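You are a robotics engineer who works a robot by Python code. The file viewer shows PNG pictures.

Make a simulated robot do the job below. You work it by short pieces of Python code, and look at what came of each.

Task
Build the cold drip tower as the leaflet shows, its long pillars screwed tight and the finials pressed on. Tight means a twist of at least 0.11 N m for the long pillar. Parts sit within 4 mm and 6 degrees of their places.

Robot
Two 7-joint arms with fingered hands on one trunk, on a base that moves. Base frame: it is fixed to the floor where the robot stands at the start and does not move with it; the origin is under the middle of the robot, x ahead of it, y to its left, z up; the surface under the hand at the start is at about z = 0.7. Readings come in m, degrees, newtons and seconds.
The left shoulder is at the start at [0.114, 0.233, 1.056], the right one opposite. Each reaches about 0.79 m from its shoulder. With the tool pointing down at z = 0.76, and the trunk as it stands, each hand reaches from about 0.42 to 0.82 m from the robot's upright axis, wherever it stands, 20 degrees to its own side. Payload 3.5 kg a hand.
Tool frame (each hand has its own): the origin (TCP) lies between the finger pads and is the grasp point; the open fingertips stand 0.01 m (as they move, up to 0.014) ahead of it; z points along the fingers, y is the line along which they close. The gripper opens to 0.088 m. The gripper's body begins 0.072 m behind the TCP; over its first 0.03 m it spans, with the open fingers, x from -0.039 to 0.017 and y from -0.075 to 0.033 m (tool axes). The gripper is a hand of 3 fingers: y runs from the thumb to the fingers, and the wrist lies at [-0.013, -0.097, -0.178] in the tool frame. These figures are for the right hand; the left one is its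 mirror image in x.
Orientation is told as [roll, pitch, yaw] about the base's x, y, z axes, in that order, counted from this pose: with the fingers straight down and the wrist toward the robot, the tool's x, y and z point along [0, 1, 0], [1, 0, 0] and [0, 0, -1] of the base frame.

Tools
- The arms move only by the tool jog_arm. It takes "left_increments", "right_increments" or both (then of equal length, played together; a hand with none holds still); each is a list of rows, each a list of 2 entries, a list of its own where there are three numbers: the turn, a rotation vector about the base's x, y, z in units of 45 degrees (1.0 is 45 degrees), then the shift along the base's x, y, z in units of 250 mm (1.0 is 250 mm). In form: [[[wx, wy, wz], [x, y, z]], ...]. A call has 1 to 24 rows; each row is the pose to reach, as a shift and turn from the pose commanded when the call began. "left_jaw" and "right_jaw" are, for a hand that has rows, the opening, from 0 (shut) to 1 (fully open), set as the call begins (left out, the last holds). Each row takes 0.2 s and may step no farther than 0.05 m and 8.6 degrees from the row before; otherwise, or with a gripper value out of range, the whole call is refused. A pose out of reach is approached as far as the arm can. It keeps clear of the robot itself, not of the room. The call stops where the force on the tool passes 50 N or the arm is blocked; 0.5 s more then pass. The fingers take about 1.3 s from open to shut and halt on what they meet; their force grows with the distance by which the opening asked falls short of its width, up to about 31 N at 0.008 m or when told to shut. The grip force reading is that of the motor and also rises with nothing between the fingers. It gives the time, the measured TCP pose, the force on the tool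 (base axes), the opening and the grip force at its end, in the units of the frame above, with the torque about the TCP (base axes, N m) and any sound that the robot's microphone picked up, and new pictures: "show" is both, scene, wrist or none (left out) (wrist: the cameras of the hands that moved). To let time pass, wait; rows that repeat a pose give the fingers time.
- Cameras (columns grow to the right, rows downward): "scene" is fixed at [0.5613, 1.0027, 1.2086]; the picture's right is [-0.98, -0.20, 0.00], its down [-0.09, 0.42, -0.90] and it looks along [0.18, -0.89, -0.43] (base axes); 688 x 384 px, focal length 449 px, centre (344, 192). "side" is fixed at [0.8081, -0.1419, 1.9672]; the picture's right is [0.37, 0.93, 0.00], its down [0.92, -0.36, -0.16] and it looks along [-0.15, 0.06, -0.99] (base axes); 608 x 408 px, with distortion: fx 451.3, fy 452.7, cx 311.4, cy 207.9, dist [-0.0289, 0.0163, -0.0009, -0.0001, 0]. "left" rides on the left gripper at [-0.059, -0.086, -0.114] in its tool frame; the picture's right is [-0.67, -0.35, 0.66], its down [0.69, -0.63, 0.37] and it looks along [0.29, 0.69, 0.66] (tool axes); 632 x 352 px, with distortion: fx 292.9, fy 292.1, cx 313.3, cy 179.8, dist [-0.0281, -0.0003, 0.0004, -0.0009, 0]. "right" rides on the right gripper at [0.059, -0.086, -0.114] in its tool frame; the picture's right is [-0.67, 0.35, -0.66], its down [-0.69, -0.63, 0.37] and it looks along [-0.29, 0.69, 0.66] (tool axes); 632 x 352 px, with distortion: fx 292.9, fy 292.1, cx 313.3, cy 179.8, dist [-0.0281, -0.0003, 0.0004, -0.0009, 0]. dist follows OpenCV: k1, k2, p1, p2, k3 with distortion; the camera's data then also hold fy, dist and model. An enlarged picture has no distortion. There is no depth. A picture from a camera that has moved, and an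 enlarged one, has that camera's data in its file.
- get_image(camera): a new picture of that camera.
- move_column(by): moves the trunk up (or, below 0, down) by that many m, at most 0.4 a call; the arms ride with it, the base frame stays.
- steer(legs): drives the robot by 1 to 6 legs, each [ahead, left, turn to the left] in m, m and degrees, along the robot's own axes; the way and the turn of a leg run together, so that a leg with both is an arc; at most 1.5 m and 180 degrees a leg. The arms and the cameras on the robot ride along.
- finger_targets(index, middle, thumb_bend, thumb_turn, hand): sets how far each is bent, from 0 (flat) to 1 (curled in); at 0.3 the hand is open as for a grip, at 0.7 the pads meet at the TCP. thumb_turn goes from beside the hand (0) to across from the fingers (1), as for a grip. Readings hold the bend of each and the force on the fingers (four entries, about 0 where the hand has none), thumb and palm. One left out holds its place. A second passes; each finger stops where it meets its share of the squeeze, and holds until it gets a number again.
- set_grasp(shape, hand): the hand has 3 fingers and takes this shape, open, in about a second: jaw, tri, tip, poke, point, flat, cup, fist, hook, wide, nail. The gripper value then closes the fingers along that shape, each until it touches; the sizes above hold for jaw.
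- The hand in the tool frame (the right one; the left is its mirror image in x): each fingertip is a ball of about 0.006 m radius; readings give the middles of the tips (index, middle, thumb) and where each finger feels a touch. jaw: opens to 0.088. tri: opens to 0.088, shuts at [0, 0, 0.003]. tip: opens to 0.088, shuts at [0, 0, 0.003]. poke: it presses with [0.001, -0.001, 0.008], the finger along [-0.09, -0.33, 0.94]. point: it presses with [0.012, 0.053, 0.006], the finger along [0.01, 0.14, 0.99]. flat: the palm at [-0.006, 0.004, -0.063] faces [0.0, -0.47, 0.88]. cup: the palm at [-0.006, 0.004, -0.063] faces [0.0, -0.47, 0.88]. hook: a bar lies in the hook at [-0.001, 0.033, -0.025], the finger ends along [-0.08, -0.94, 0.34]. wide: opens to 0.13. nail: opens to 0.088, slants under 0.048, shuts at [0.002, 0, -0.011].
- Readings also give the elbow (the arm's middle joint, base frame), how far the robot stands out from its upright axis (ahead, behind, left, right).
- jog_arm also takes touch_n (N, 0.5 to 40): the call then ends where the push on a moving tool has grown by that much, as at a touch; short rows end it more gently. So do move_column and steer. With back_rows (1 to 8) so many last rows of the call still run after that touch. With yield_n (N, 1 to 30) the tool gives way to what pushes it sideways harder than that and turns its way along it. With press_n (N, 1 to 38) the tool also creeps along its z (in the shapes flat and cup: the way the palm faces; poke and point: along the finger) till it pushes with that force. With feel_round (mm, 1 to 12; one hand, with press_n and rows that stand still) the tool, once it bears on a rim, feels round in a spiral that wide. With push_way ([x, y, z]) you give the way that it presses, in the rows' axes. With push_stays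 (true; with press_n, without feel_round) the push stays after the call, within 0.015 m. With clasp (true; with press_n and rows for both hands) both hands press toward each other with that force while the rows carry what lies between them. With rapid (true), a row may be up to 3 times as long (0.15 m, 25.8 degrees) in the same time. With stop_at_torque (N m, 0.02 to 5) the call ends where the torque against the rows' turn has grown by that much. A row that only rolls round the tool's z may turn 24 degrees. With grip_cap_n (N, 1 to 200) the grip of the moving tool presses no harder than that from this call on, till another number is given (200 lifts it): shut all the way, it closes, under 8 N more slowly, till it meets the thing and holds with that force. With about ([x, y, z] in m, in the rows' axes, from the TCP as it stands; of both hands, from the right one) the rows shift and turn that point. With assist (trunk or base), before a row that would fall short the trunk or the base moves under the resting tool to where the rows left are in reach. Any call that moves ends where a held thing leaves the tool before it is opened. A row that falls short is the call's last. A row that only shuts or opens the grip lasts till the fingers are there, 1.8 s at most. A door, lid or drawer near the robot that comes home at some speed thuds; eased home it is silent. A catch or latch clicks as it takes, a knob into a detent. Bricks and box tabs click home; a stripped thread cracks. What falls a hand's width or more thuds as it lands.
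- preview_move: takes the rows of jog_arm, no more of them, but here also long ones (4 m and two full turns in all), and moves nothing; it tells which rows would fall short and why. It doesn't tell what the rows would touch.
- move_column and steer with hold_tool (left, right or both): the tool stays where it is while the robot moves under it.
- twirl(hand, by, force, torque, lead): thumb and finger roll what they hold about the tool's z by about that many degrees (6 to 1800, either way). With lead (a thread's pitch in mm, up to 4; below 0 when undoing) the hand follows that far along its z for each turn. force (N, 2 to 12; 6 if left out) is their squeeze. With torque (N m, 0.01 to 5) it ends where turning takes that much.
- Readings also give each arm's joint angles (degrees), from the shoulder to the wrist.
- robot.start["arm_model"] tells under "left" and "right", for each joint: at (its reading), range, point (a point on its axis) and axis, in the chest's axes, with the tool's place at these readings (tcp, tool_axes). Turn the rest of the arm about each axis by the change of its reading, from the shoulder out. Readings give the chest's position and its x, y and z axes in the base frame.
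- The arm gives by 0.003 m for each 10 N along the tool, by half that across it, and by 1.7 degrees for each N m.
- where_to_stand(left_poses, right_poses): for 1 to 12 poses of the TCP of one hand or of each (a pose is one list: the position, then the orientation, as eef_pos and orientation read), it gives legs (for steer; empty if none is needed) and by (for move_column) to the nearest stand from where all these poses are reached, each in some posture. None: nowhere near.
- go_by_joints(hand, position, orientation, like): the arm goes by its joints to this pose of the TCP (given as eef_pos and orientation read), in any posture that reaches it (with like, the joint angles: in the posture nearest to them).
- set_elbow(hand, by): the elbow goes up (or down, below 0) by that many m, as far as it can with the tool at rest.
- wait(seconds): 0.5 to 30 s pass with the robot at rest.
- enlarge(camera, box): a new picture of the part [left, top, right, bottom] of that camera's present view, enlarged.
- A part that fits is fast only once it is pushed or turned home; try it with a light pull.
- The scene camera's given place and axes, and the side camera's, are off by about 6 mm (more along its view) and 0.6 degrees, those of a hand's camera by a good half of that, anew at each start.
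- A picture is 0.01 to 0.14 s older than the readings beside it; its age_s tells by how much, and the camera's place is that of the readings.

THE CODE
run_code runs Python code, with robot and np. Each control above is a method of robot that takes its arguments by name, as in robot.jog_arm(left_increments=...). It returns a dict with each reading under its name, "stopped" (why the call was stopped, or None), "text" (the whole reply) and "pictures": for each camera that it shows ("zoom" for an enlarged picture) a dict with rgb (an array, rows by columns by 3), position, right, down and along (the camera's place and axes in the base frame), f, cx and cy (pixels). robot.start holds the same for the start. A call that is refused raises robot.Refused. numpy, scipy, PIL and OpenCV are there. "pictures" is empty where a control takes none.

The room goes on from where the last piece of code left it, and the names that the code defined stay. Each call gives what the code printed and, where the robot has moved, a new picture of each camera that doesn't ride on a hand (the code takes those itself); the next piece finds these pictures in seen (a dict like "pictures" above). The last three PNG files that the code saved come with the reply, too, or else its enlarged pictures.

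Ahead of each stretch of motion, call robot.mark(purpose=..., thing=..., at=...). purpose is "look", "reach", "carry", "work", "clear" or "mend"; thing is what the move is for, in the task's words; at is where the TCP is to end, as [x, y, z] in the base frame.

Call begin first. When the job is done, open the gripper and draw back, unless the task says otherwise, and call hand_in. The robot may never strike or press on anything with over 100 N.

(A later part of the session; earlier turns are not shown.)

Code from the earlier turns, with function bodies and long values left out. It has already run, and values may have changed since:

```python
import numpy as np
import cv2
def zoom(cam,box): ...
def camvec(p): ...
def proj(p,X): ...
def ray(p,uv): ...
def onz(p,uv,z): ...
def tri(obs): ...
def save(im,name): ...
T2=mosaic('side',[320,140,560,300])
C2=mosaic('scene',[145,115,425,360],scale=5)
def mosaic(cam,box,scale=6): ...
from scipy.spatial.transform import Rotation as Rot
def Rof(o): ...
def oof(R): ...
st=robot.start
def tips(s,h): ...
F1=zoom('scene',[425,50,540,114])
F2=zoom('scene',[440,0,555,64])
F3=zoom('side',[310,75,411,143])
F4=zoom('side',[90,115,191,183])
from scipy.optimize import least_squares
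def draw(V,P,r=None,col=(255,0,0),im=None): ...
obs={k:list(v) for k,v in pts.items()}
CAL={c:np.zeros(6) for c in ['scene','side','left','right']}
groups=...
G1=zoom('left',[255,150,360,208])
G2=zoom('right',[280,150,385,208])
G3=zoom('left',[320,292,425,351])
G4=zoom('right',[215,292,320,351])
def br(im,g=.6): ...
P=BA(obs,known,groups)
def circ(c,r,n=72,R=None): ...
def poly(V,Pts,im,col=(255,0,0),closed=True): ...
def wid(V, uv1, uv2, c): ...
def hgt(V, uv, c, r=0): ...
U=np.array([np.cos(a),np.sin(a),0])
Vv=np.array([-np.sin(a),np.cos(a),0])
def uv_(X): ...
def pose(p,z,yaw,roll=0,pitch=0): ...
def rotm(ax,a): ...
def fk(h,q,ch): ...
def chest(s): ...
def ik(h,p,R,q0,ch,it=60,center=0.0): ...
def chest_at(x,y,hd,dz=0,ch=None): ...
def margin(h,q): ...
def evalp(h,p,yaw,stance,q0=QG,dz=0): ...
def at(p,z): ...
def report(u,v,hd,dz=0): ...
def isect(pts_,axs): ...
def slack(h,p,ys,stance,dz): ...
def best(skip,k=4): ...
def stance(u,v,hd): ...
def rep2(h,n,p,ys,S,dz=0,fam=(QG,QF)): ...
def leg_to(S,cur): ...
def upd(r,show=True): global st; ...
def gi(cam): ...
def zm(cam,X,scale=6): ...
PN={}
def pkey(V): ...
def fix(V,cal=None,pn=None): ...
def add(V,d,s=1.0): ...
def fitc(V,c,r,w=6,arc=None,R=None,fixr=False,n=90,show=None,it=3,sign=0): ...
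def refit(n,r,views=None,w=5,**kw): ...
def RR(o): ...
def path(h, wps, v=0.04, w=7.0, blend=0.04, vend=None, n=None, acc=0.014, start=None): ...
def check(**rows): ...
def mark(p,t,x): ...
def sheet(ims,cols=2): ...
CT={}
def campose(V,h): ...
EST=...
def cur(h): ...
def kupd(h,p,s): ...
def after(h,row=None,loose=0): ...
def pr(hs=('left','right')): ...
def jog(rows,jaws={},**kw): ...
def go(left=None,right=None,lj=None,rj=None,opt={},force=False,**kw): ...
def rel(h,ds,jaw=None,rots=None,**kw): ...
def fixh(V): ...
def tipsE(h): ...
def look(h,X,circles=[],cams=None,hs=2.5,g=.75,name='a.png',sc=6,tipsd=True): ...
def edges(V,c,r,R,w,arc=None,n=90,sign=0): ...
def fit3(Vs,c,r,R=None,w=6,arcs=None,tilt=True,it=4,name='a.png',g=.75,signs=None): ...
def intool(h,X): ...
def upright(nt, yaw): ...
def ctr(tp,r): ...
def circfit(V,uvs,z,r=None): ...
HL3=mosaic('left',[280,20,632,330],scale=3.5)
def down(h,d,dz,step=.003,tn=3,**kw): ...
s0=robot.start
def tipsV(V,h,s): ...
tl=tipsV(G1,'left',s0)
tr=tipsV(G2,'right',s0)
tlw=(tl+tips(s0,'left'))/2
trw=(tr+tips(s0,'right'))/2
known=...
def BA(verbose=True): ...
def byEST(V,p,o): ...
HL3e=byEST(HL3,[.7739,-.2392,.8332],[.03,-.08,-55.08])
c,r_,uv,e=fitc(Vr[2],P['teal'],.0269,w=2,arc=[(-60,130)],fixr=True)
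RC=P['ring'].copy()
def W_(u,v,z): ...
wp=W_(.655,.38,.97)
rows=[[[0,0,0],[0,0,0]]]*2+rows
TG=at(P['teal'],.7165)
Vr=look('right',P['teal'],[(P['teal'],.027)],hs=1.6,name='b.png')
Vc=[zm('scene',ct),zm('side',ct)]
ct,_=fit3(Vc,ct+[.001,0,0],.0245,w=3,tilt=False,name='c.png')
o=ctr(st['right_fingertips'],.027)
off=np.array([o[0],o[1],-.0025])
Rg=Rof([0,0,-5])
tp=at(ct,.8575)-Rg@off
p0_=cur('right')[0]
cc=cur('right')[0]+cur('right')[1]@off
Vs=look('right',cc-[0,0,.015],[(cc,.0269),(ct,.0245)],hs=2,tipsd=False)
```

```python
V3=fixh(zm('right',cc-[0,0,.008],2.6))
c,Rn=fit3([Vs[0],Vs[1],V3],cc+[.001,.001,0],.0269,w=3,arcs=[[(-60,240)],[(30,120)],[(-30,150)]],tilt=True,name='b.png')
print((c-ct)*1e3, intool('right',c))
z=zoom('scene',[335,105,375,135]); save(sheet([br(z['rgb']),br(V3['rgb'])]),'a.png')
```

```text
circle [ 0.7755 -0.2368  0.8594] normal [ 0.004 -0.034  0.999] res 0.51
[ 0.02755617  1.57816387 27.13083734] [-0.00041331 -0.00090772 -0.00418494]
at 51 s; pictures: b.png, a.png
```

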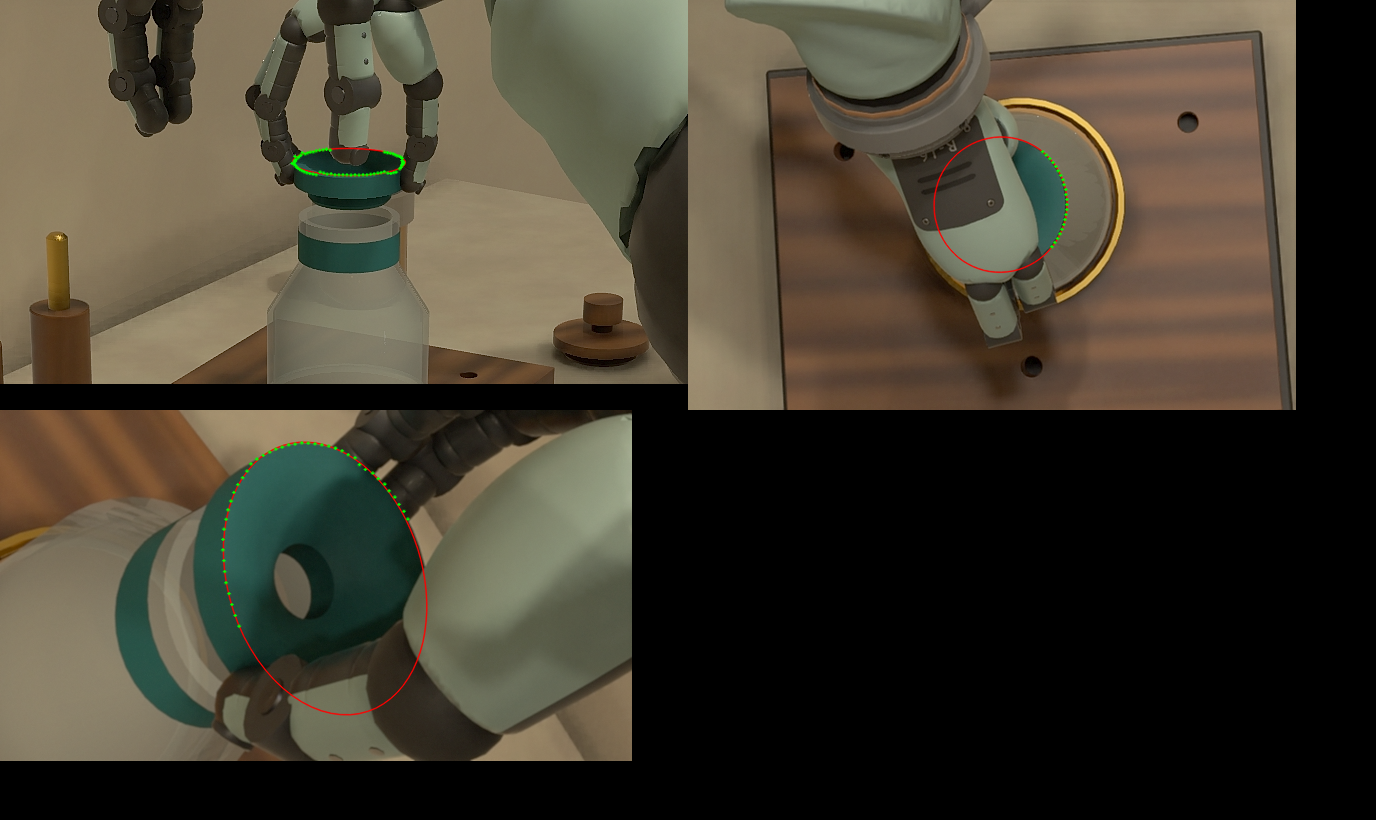

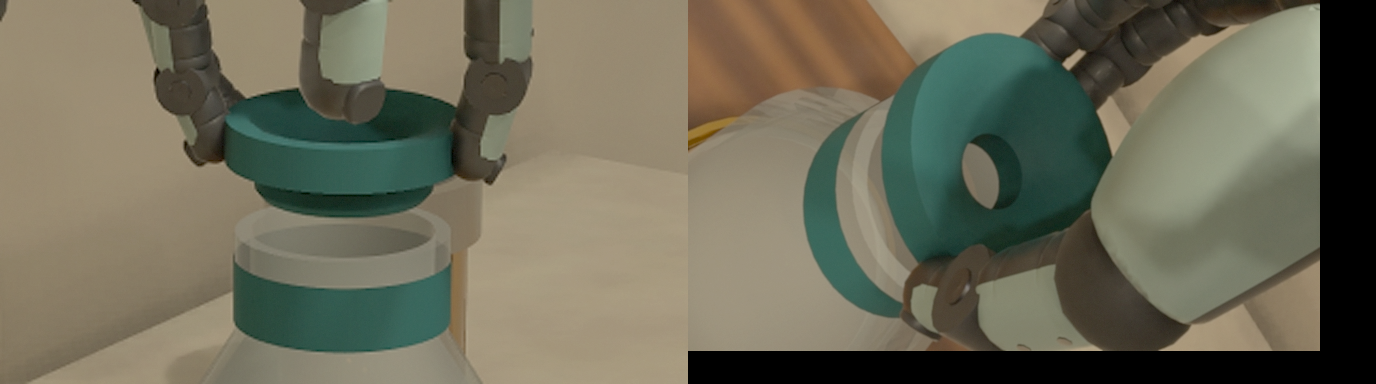

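```python
down('right',[.0001,-.0019],.021,step=.003,tn=3)
z=zoom('scene',[335,105,375,135]); save(sheet([br(z['rgb']),br(zm('right',ct,2.6)['rgb'])]),'a.png')
```

```text
t 52.8 stopped: stopped in row 7 (right hand): the force on the tool changed by as much as was asked; the commanded pose now lies on the row's line, as far along as the tool got {'right_touch': [[0.0034, 0.0251, 0.0018], [-0.0077, 0.0256, 0.0031], [-0.0001, -0.027, 0.0026]], 'stopped in row 7 (right hand)': "the force on the tool changed by as much as was asked; the commanded pose now lies on the row's line, as far along as the tool got"}
  right [0.7757, -0.2379, 0.8389] [-0.2, 0.0, -5.3] F [0.6, -0.5, 0.8] M [0.0, 0.04, -0.02] open 0.0454 grip 9.8 [6.0, 3.8, 0.0, 0.0, 9.1, 0.0] q [94, 30, -65, 66, 76, -75, 66]
  EST right [ 0.7759 -0.2381  0.8388] [-0.21  0.01 -5.26] innov [-1.   0.5  4.6] sd [0.8 0.8 1.1]
at 53 s; pictures: scene, side, a.png
```

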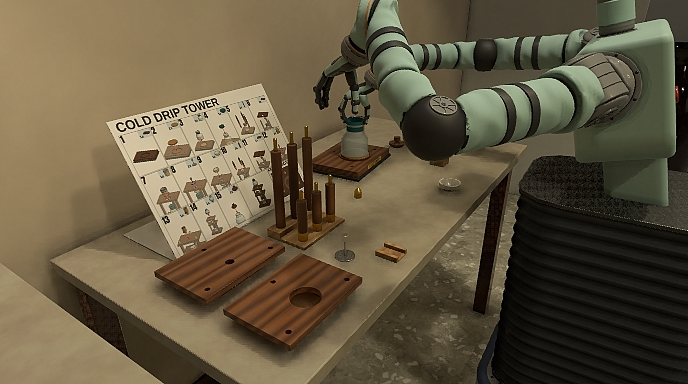

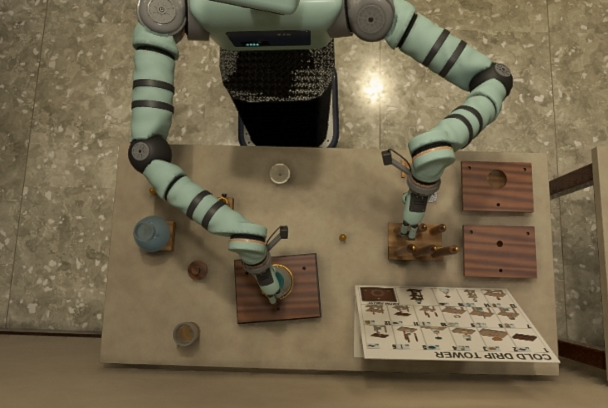

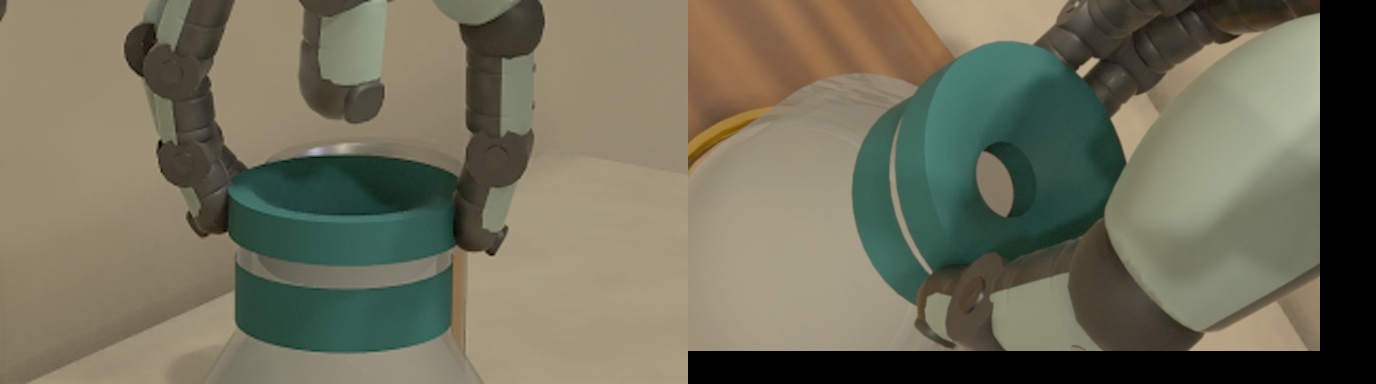

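```python
def clear(h,thing,jaw,wps,hold=2,**kw):
    mark('clear',thing,wps[-1][0])
    rows=path(h,wps,**kw)
    if len(rows)+hold>24: rows=path(h,wps,**{**kw,'n':24-hold})
    rows=[[[0,0,0],[0,0,0]]]*hold+rows
    if not check(**{h:rows}): raise RuntimeError('reach')
    return jog({h:rows},{h:jaw})
p0_=cur('right')[0]
clear('right','teal funnel lid',.6,[(at(p0_,.90),None,.04),(W_(.78,-.21,.92),-25)])
def steer_to(S,**kw):
    b0=np.array(st['robot x, y, heading']); leg=leg_to(S,b0); print('leg',leg)
    upd(robot.steer(legs=[leg],**kw)); b1=np.array(st['robot x, y, heading']); print('base',b1,'uv',uv_([b1[0],b1[1],0]))
    Rz=rotm([0,0,1],np.radians(b1[2]-b0[2]))
    for h in EST:
        EST[h][0]=Rz@(EST[h][0]-[b0[0],b0[1],0])+[b1[0],b1[1],0]; after(h,None,[2.5,2.5,.5])
SB=stance(.172,.12,-25)
mark('reach','long pillar',at(P['L1'],.885))
steer_to(SB)
```

```text
t 57.8 stopped: None {}
  right [0.637, -0.4966, 0.9205] [0.1, -0.2, -24.7] F [0.4, 0.6, 0.1] M [-0.01, 0.0, 0.01] open 0.0799 grip 0.1 [0.0, 0.0, 0.0, 0.0, 0.0, 0.0] q [85, 73, -56, 92, 90, -83, 70]
  EST right [ 0.637  -0.4961  0.9207] [  0.08  -0.11 -24.76] innov [-0.4  0.6  1.1] sd [0.8 0.8 0.9]
leg [0.060643008157395345, 0.06228999004163565, -4.800000000000001]
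t 59.5 stopped: None {}
  left [0.8362, 0.0767, 0.9692] [0.2, 0.0, -29.7] F [-0.5, -0.6, -0.1] M [-0.02, 0.02, 0.02] open 0.0661 grip 0.0 [0.1, 0.1, 0.1, 0.0, 0.0, 0.1] q [62, 75, -18, 113, 102, -106, 73]
  right [0.6723, -0.5031, 0.9221] [0.1, -0.1, -29.5] F [0.0, 0.2, 0.3] M [-0.01, -0.05, -0.03] open 0.0799 grip 0.1 [0.0, 0.0, 0.0, 0.0, 0.1, 0.0] q [85, 73, -56, 92, 90, -83, 70]
base [  0.2087   0.0461 -24.8   ] uv [0.1744 0.1235 0.    ]
  EST right [ 0.6731 -0.503   0.921 ] [  0.09  -0.08 -29.55] innov [-6.2 -4.7  0.9] sd [1.  1.  0.7]
  EST left [0.8363 0.0776 0.969 ] [  0.13  -0.03 -29.82] innov [-3.5 -4.8 -0.4] sd [1.  1.  0.7]
at 60 s; pictures: scene, side
```

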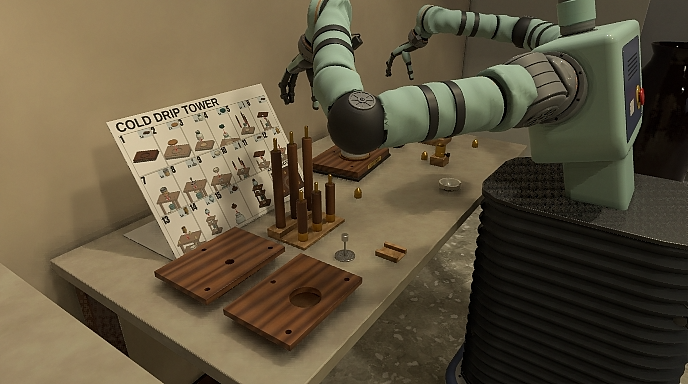

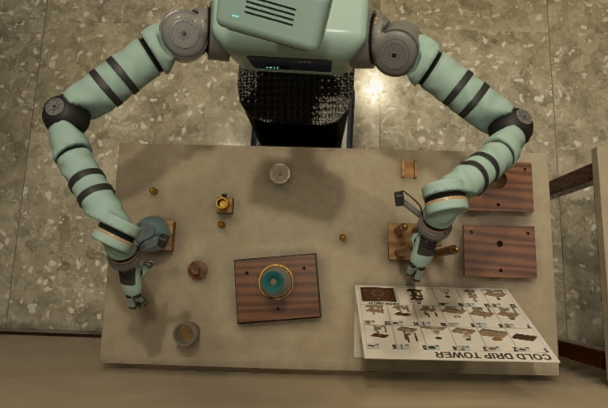

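```python
upd(robot.set_grasp(shape='tip',hand='left'),False); print(st['left_fingertips'],st['left_bend'],st['left_opening'])
for n,uvT,uvC in [('L1s',(550,650),(808,116)),('L2s',(677,654),(733,147)),('L3s',(804,657),(653,182)),('S1s',(502,522),(925,344)),('S2s',(617,525),(857,384)),('S3s',(734,528),(782,428))]:
    obs[n]=[(T2,uvT),(C2,uvC)]; P[n]=tri([(fix(V),u) for V,u in obs[n]])[0]
    c,_=fit3([T2,C2],P[n],.011,w=2.5,tilt=False,name=None); P[n]=c; obs[n]=[(V,tuple(proj(fix(V),c)[0])) for V in (T2,C2)]; print(n,((c-P[n[:2]])*1e3).round(1))
Vs=look('left',P['L1s'],[(P[n],.011) for n in ['L1s','L2s','S1s']],hs=1.6)
```

```text
[[0.0003, 0.0481, 0.0025], [0.008, -0.0031, -0.0379], [-0.0002, -0.05, 0.0008]] [0.31, 0.92, 0.3, 0.97] 0.0858
circle [0.8227 0.0999 0.8951] normal [0. 0. 1.] res 0.53
L1s [ -0.    0.7 -27.3]
circle [0.8422 0.1458 0.8952] normal [0. 0. 1.] res 0.49
L2s [ -0.1   0.6 -27.2]
circle [0.8617 0.1918 0.8953] normal [0. 0. 1.] res 0.49
L3s [  0.2   0.8 -27.1]
circle [0.7658 0.1241 0.8005] normal [0. 0. 1.] res 0.5
S1s [ -0.1   0.8 -22.4]
circle [0.7852 0.1699 0.8005] normal [0. 0. 1.] res 0.49
S2s [ -0.1   0.4 -22.5]
circle [0.8046 0.2159 0.8006] normal [0. 0. 1.] res 0.5
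S3s [ -0.1   0.4 -22.3]
at 60 s; pictures: scene, side, a.png
```

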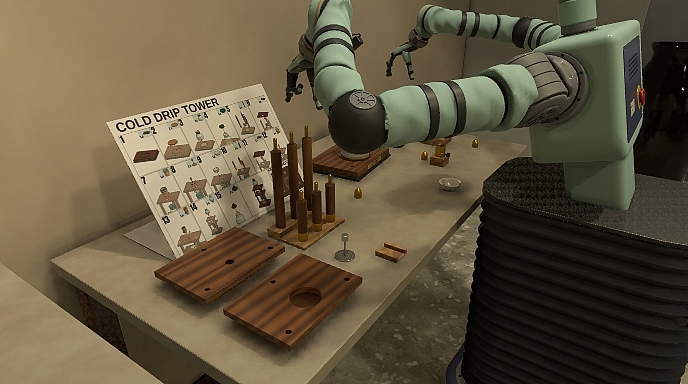

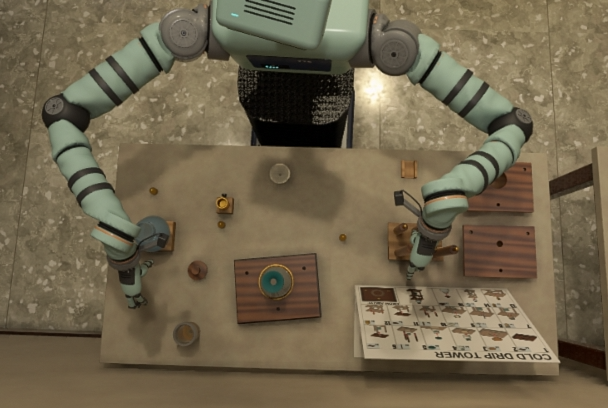

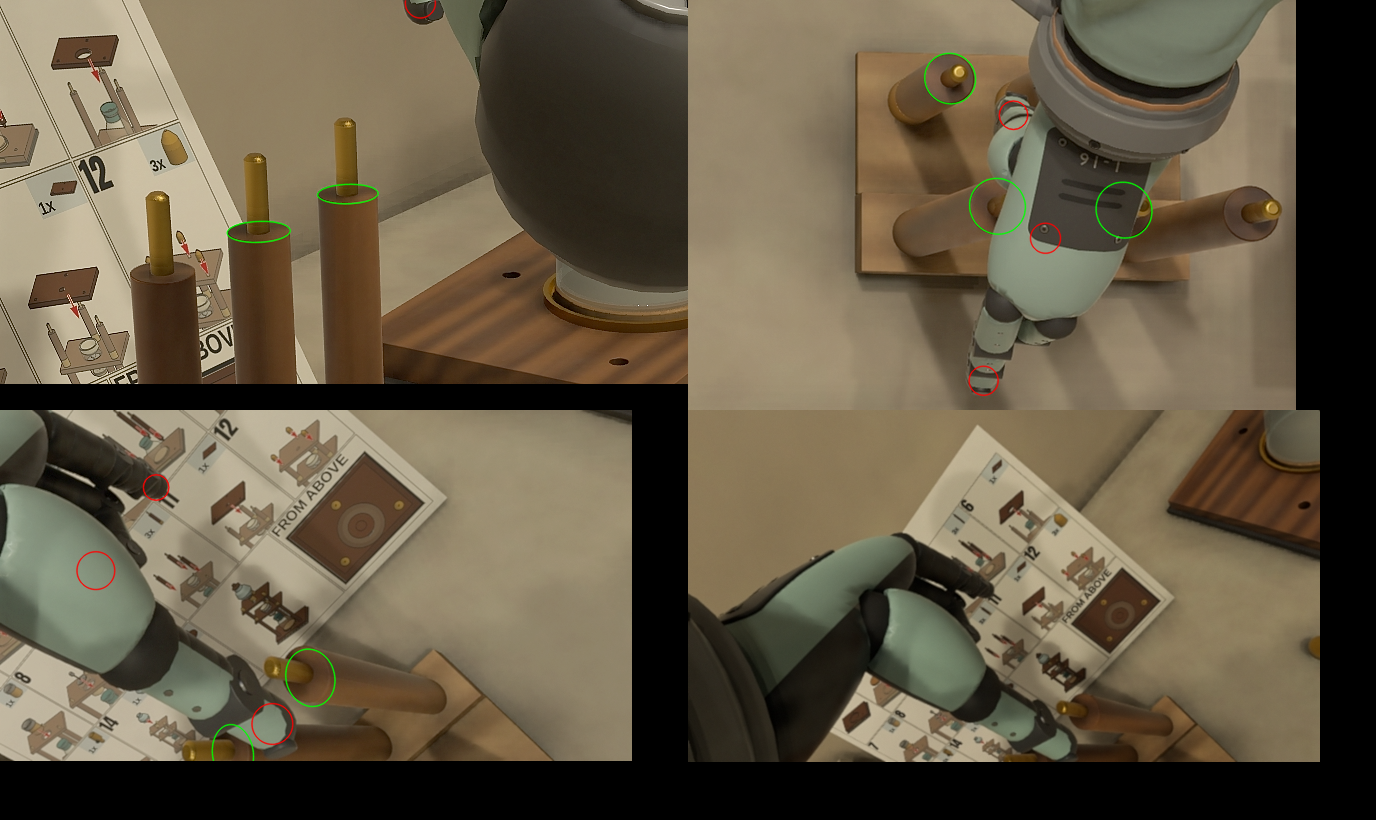

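```python
p,R=cur('left'); V=zm('scene',p+[0,0,.02],6); im=br(V['rgb'],.55); Wv=fix(V)
draw(Wv,tipsE('left'),.0053,im=im)
for z in (-.01,-.02,-.03,-.04): poly(Wv,circ(p+R@[0,0,z],.004),im,(0,255,0))
V2=fixh(zm('left',p+R@[0,0,-.02],2.5)); im2=br(V2['rgb'],.55); draw(fix(V2),tipsE('left'),.0053,im=im2)
for z in (-.01,-.02,-.03,-.04): poly(fix(V2),circ(p+R@[0,0,z],.004),im2,(0,255,0))
V3=gi('right')
save(sheet([im,im2,V3['rgb']]),'a.png')
```

```text
at 60 s; pictures: a.png
```

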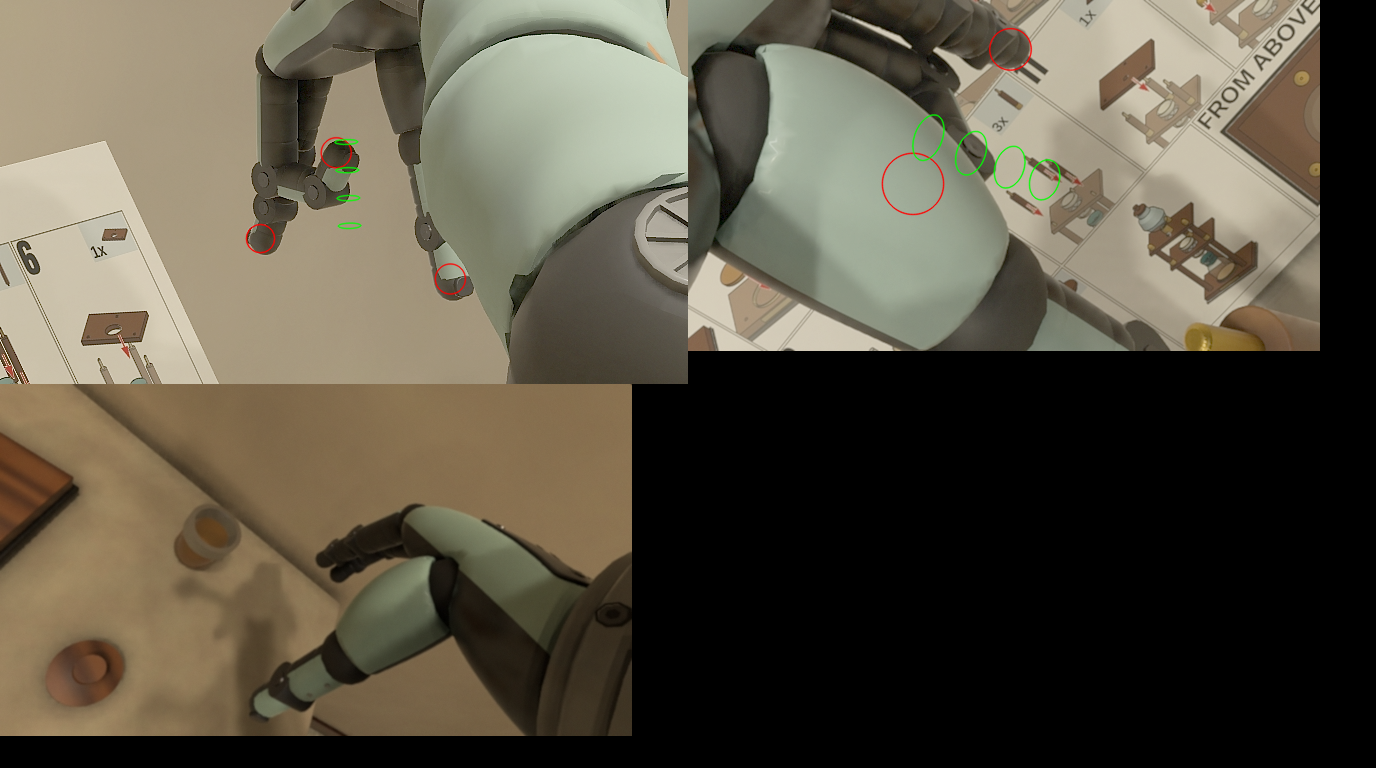

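```python
G=at(P['L1s'],.912)
mark('reach','long pillar',G)
go(left=[(at(G,.95),None,.02),(G,-25)],lj=.36,opt=dict(v=.025))
print(st['left_fingertips'])
Vs=look('left',at(G,.905),[(P['L1s'],.011),(at(G,.9225),.004)],hs=3)
```

```text
rows 5 t 61.9 stopped: None {}
  left [0.8222, 0.0997, 0.9115] [0.0, -0.1, -24.9] F [0.0, -1.2, 0.9] M [0.02, 0.0, -0.02] open 0.03 grip 0.2 [0.1, 0.0, 0.1, 0.0, 0.0, 0.1] q [49, 78, -16, 120, 93, -99, 77]
  EST left [0.8224 0.0997 0.9122] [-2.000e-02 -1.000e-01 -2.495e+01] innov [-0.5 -0.4  0.5] sd [0.8 0.8 0.7]
[[0.0004, 0.0193, 0.0028], [0.0069, -0.0042, -0.04], [0.0004, -0.0216, 0.0034]]
at 62 s; pictures: scene, side, a.png
```

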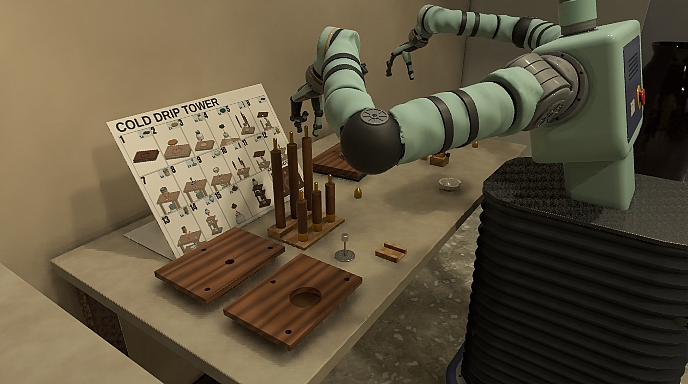

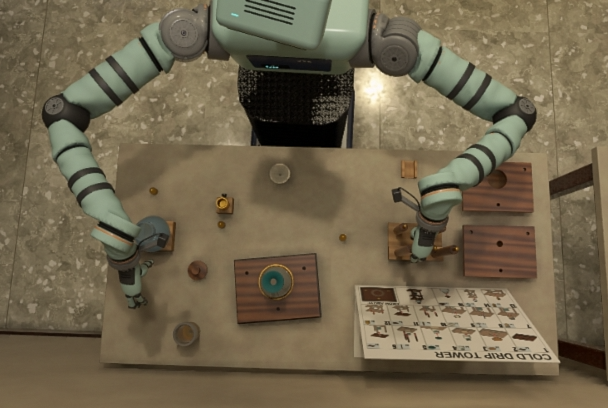

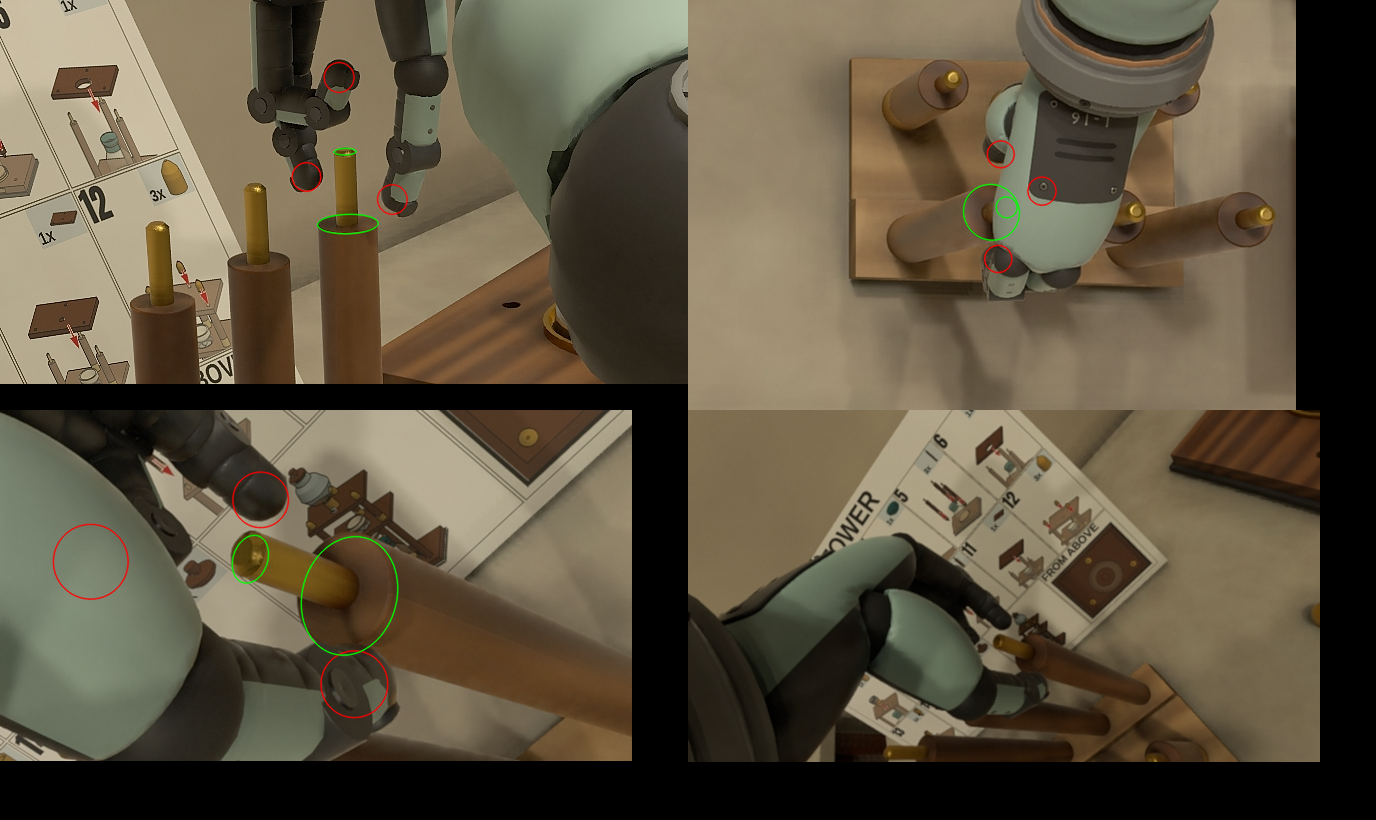

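```python
rel('left',[[0,0,0]],jaw=0,grip_cap_n=14)
print(st['left_fingertips'])
assert st['left_finger forces'][0]>2 or st['left_gripper_force']>8
mark('carry','long pillar',at(P['hB'],.925))
rel('left',[[0,0,z] for z in (.003,.009,.018,.03,.043,.052)])
p,R=cur('left')
Vs=look('left',p-[0,0,.19],[(p-[0,0,.190],.011),(p-[0,0,.204],.004)],hs=4,tipsd=False)
V=zm('scene',p-[0,0,.1],2); save(br(V['rgb']),'b.png')
```

```text
t 63.8 stopped: None {'left_mean force': [0.01, -0.15, 0.06], 'left_touch': [[-0.0009, 0.0026, 0.0029], None, [0.0009, -0.0037, 0.0026]], 'right_mean force': [-0.01, -0.04, 0.13]}
  left [0.8225, 0.0993, 0.9123] [0.0, -0.1, -24.9] F [-0.4, -0.3, 0.5] M [-0.01, 0.01, 0.02] open 0.0043 grip 13.9 [11.9, 0.1, 0.0, 0.1, 12.2, 0.1] q [49, 78, -16, 120, 93, -99, 77]
  EST left [0.8226 0.0996 0.912 ] [ 1.000e-02 -8.000e-02 -2.498e+01] innov [ 0.4 -0.4 -0.4] sd [0.6 0.6 0.6]
[[-0.0024, 0.005, 0.0032], [0.0074, -0.0033, -0.044], [0.0012, -0.0077, 0.0015]]
t 64.5 stopped: stopped in row 2 (left hand): the held thing left the tool; the commanded pose is now the measured one {'stopped in row 2 (left hand)': 'the held thing left the tool; the commanded pose is now the measured one'}
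  left [0.8224, 0.0991, 0.9128] [0.0, -0.1, -24.9] F [-0.2, -0.8, -0.3] M [-0.01, -0.03, -0.02] open 0.0 grip 8.6 [0.0, 0.1, 0.0, 0.0, 0.0, 0.0] q [49, 78, -16, 120, 93, -99, 77]
  EST left [0.8225 0.0994 0.9126] [ 1.000e-02 -8.000e-02 -2.497e+01] innov [ -0.1  -0.3 -51.6] sd [0.8 0.8 1.1]
at 64 s; pictures: scene, side, a.png, b.png
```

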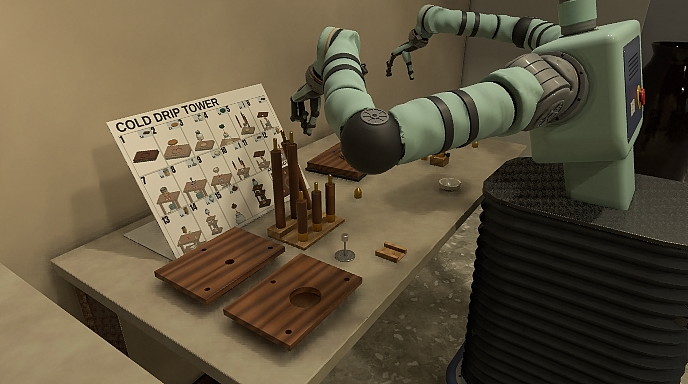

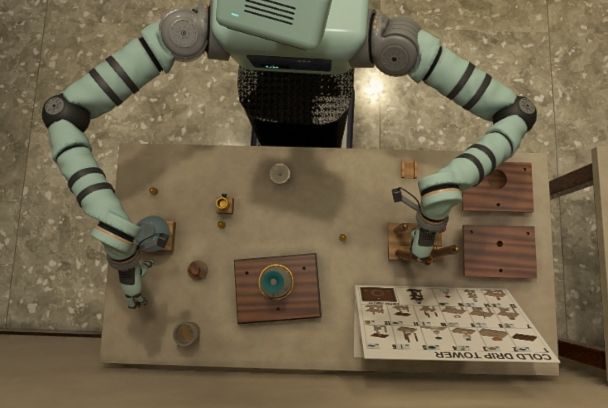

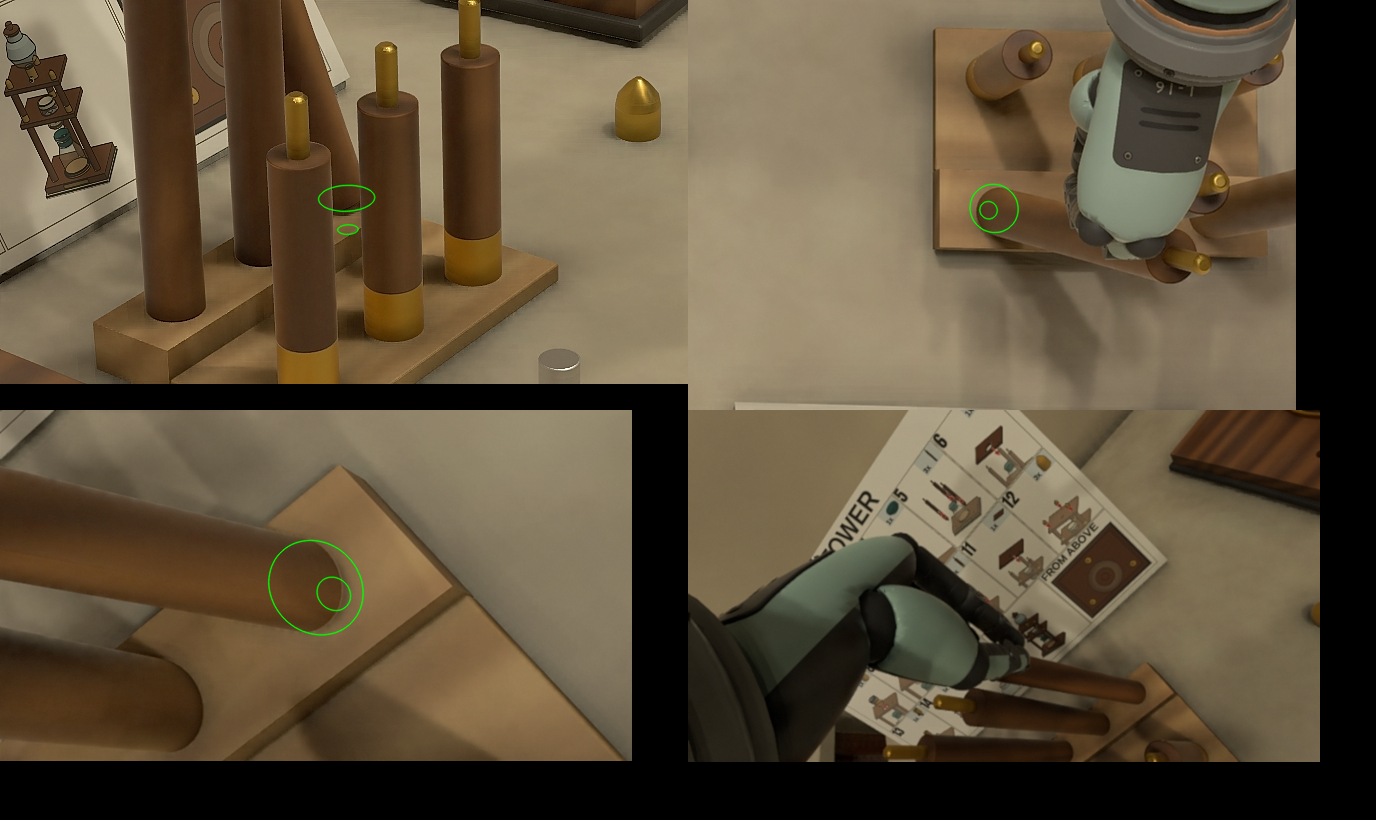

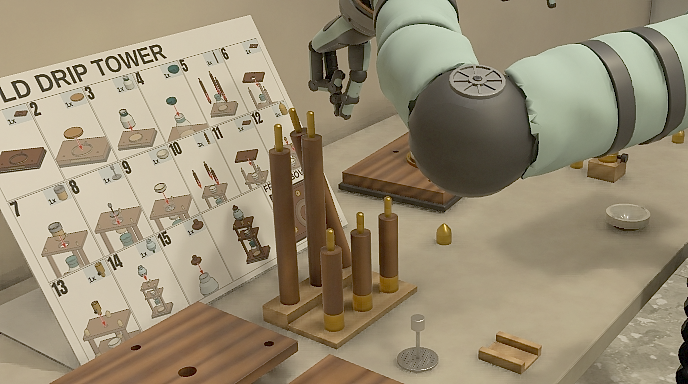

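```python
X=np.array([.845,.125,.90])
Va=zm('scene',X,6); Vb=zm('side',X,6); Vc_=zm('scene',[.823,.10,.74],6); Vd=fixh(zm('left',X,2))
save(sheet([br(v['rgb'],.7) for v in (Va,Vb,Vc_,Vd)]),'a.png')
save(cv2.resize(br(Vb['rgb'],.7)[100:350,150:500],None,fx=3,fy=3,interpolation=cv2.INTER_CUBIC),'b.png')
```

```text
at 64 s; pictures: a.png, b.png
```

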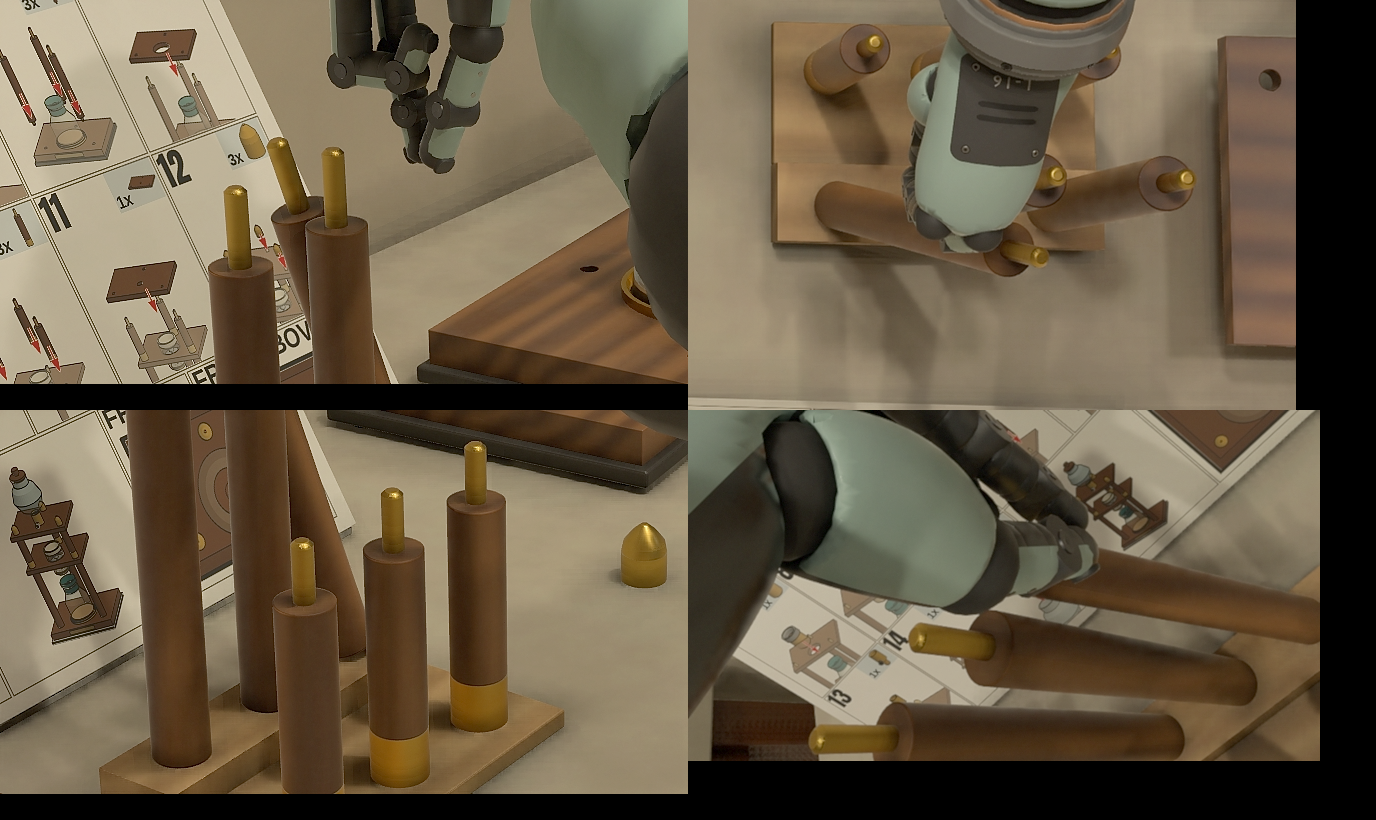

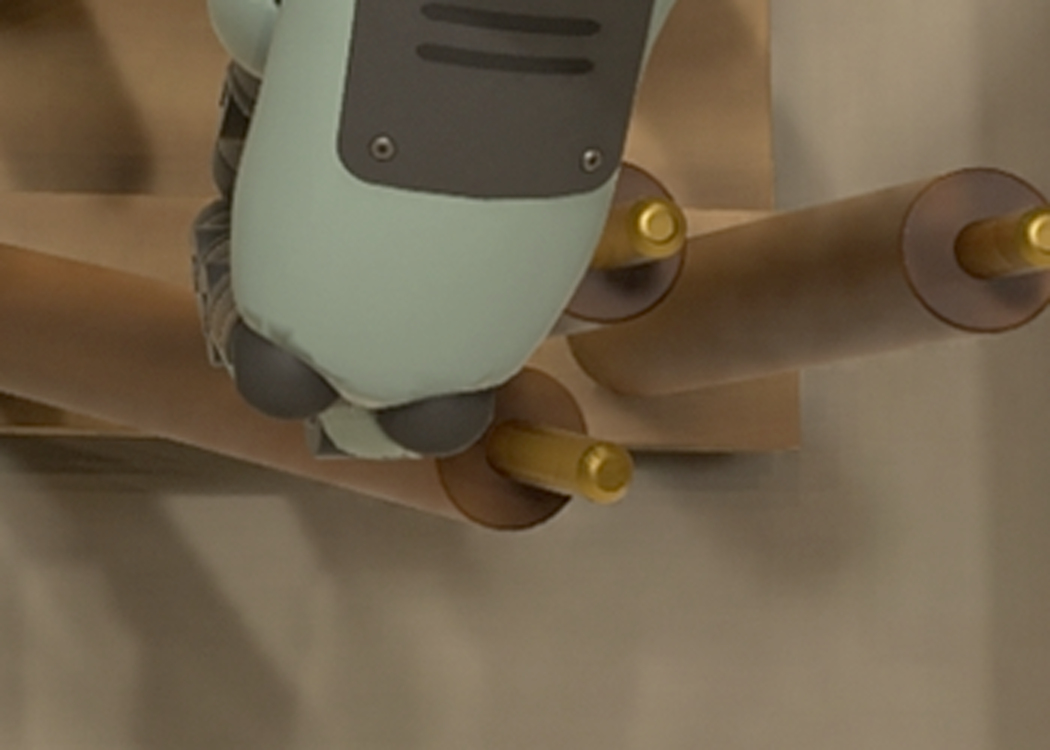

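```python
top,e=tri([(fix(Va),(277,141)),(fix(Vb),(150+605/3,100+468/3))]); print(top,uv_(top),e)
sh,e=tri([(fix(Va),(298,208)),(fix(Vb),(150+512/3,100+449/3))]); print(sh,uv_(sh),e)
foot=at(P['L1s'],.720); ax=(top-foot)/np.linalg.norm(top-foot); print(ax,uv_(ax),np.degrees(np.arccos(ax[2])),np.linalg.norm(top-foot))
print(uv_(P['L2s']), uv_(cur('left')[0]))
ims=[]
for V in (Va,Vb,Vc_,Vd):
    im=br(V['rgb'],.7); Rp=Rot.align_vectors([ax],[[0,0,1]])[0].as_matrix()
    for s,r_ in ((0,.004),(-.027,.011),(-.1,.011),(-.2,.011)): poly(fix(V),circ(top+ax*s,r_,R=Rp),im,(0,255,0))
    ims.append(im)
save(sheet(ims),'a.png')
```

```text
[0.86851694 0.12781509 0.9187142 ] [0.7507 0.455  0.9187] [6.838228950111958e-05, 6.838228950105706e-05]
[0.86338682 0.12414425 0.89274385] [0.7474 0.4497 0.8927] [0.0001452787050485127, 0.0001452787050484406]
[0.2227152  0.13547366 0.96542469] [0.1526 0.2113 0.9654] 15.11054105040935 0.20583087126059443
[0.7195 0.4614 0.8952] [0.7194 0.411  0.9126]
at 64 s; pictures: a.png
```

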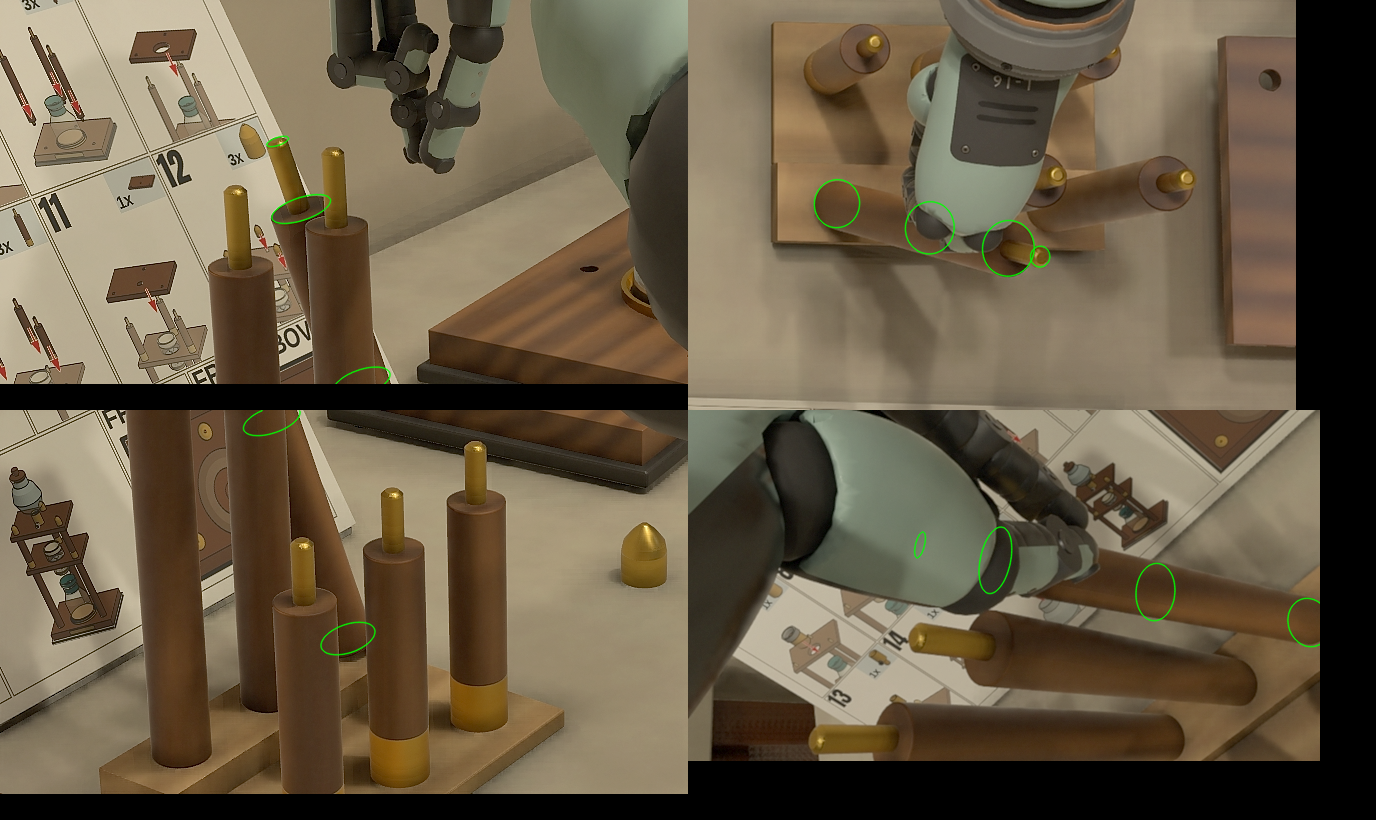

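```python
def Raxis(ax,yaw): 
    R=Rof([0,0,yaw]); return Rot.align_vectors([ax],[[0,0,1]])[0].as_matrix()@R
Rg=Raxis(ax,15); print(oof(Rg))
G=sh-ax*.010-Rg@[.001,0,0]
p0_=cur('left')[0]
wps=[(p0_+[0,0,.045],None,.03),(G+ax*.075,Rg,.025),(G+ax*.012,Rg)]
print(check(left=path('left',wps)))
mark('mend','long pillar',G)
upd(robot.set_grasp(shape='jaw',hand='left'),False)
go(left=wps,lj=.42,opt=dict(v=.03))
print(st['left_fingertips'])
Rp=Rot.align_vectors([ax],[[0,0,1]])[0].as_matrix()
Vs=look('left',sh,[(sh,.011,Rp),(P['L2s'],.011)],hs=2.5)
```

```text
[-4.33681855 14.48872758 14.44846142]
True
rows 11 t 68.4 stopped: None {}
  left [0.8637, 0.1241, 0.8942] [-4.2, 14.4, 14.6] F [0.6, 0.0, 0.2] M [0.0, 0.03, 0.0] open 0.0364 grip 0.0 [0.1, 0.0, 0.1, 0.0, 0.0, 0.1] q [65, 77, -35, 103, 106, -115, 116]
  EST left [0.8641 0.1233 0.8943] [-4.31 14.46 14.55] innov [ 0.  -0.4 -0.9] sd [0.7 0.7 0.8]
[[-0.0055, 0.0249, 0.003], [0.0093, 0.0234, 0.0035], [-0.0001, -0.0249, 0.0026]]
at 68 s; pictures: scene, side, a.png
```

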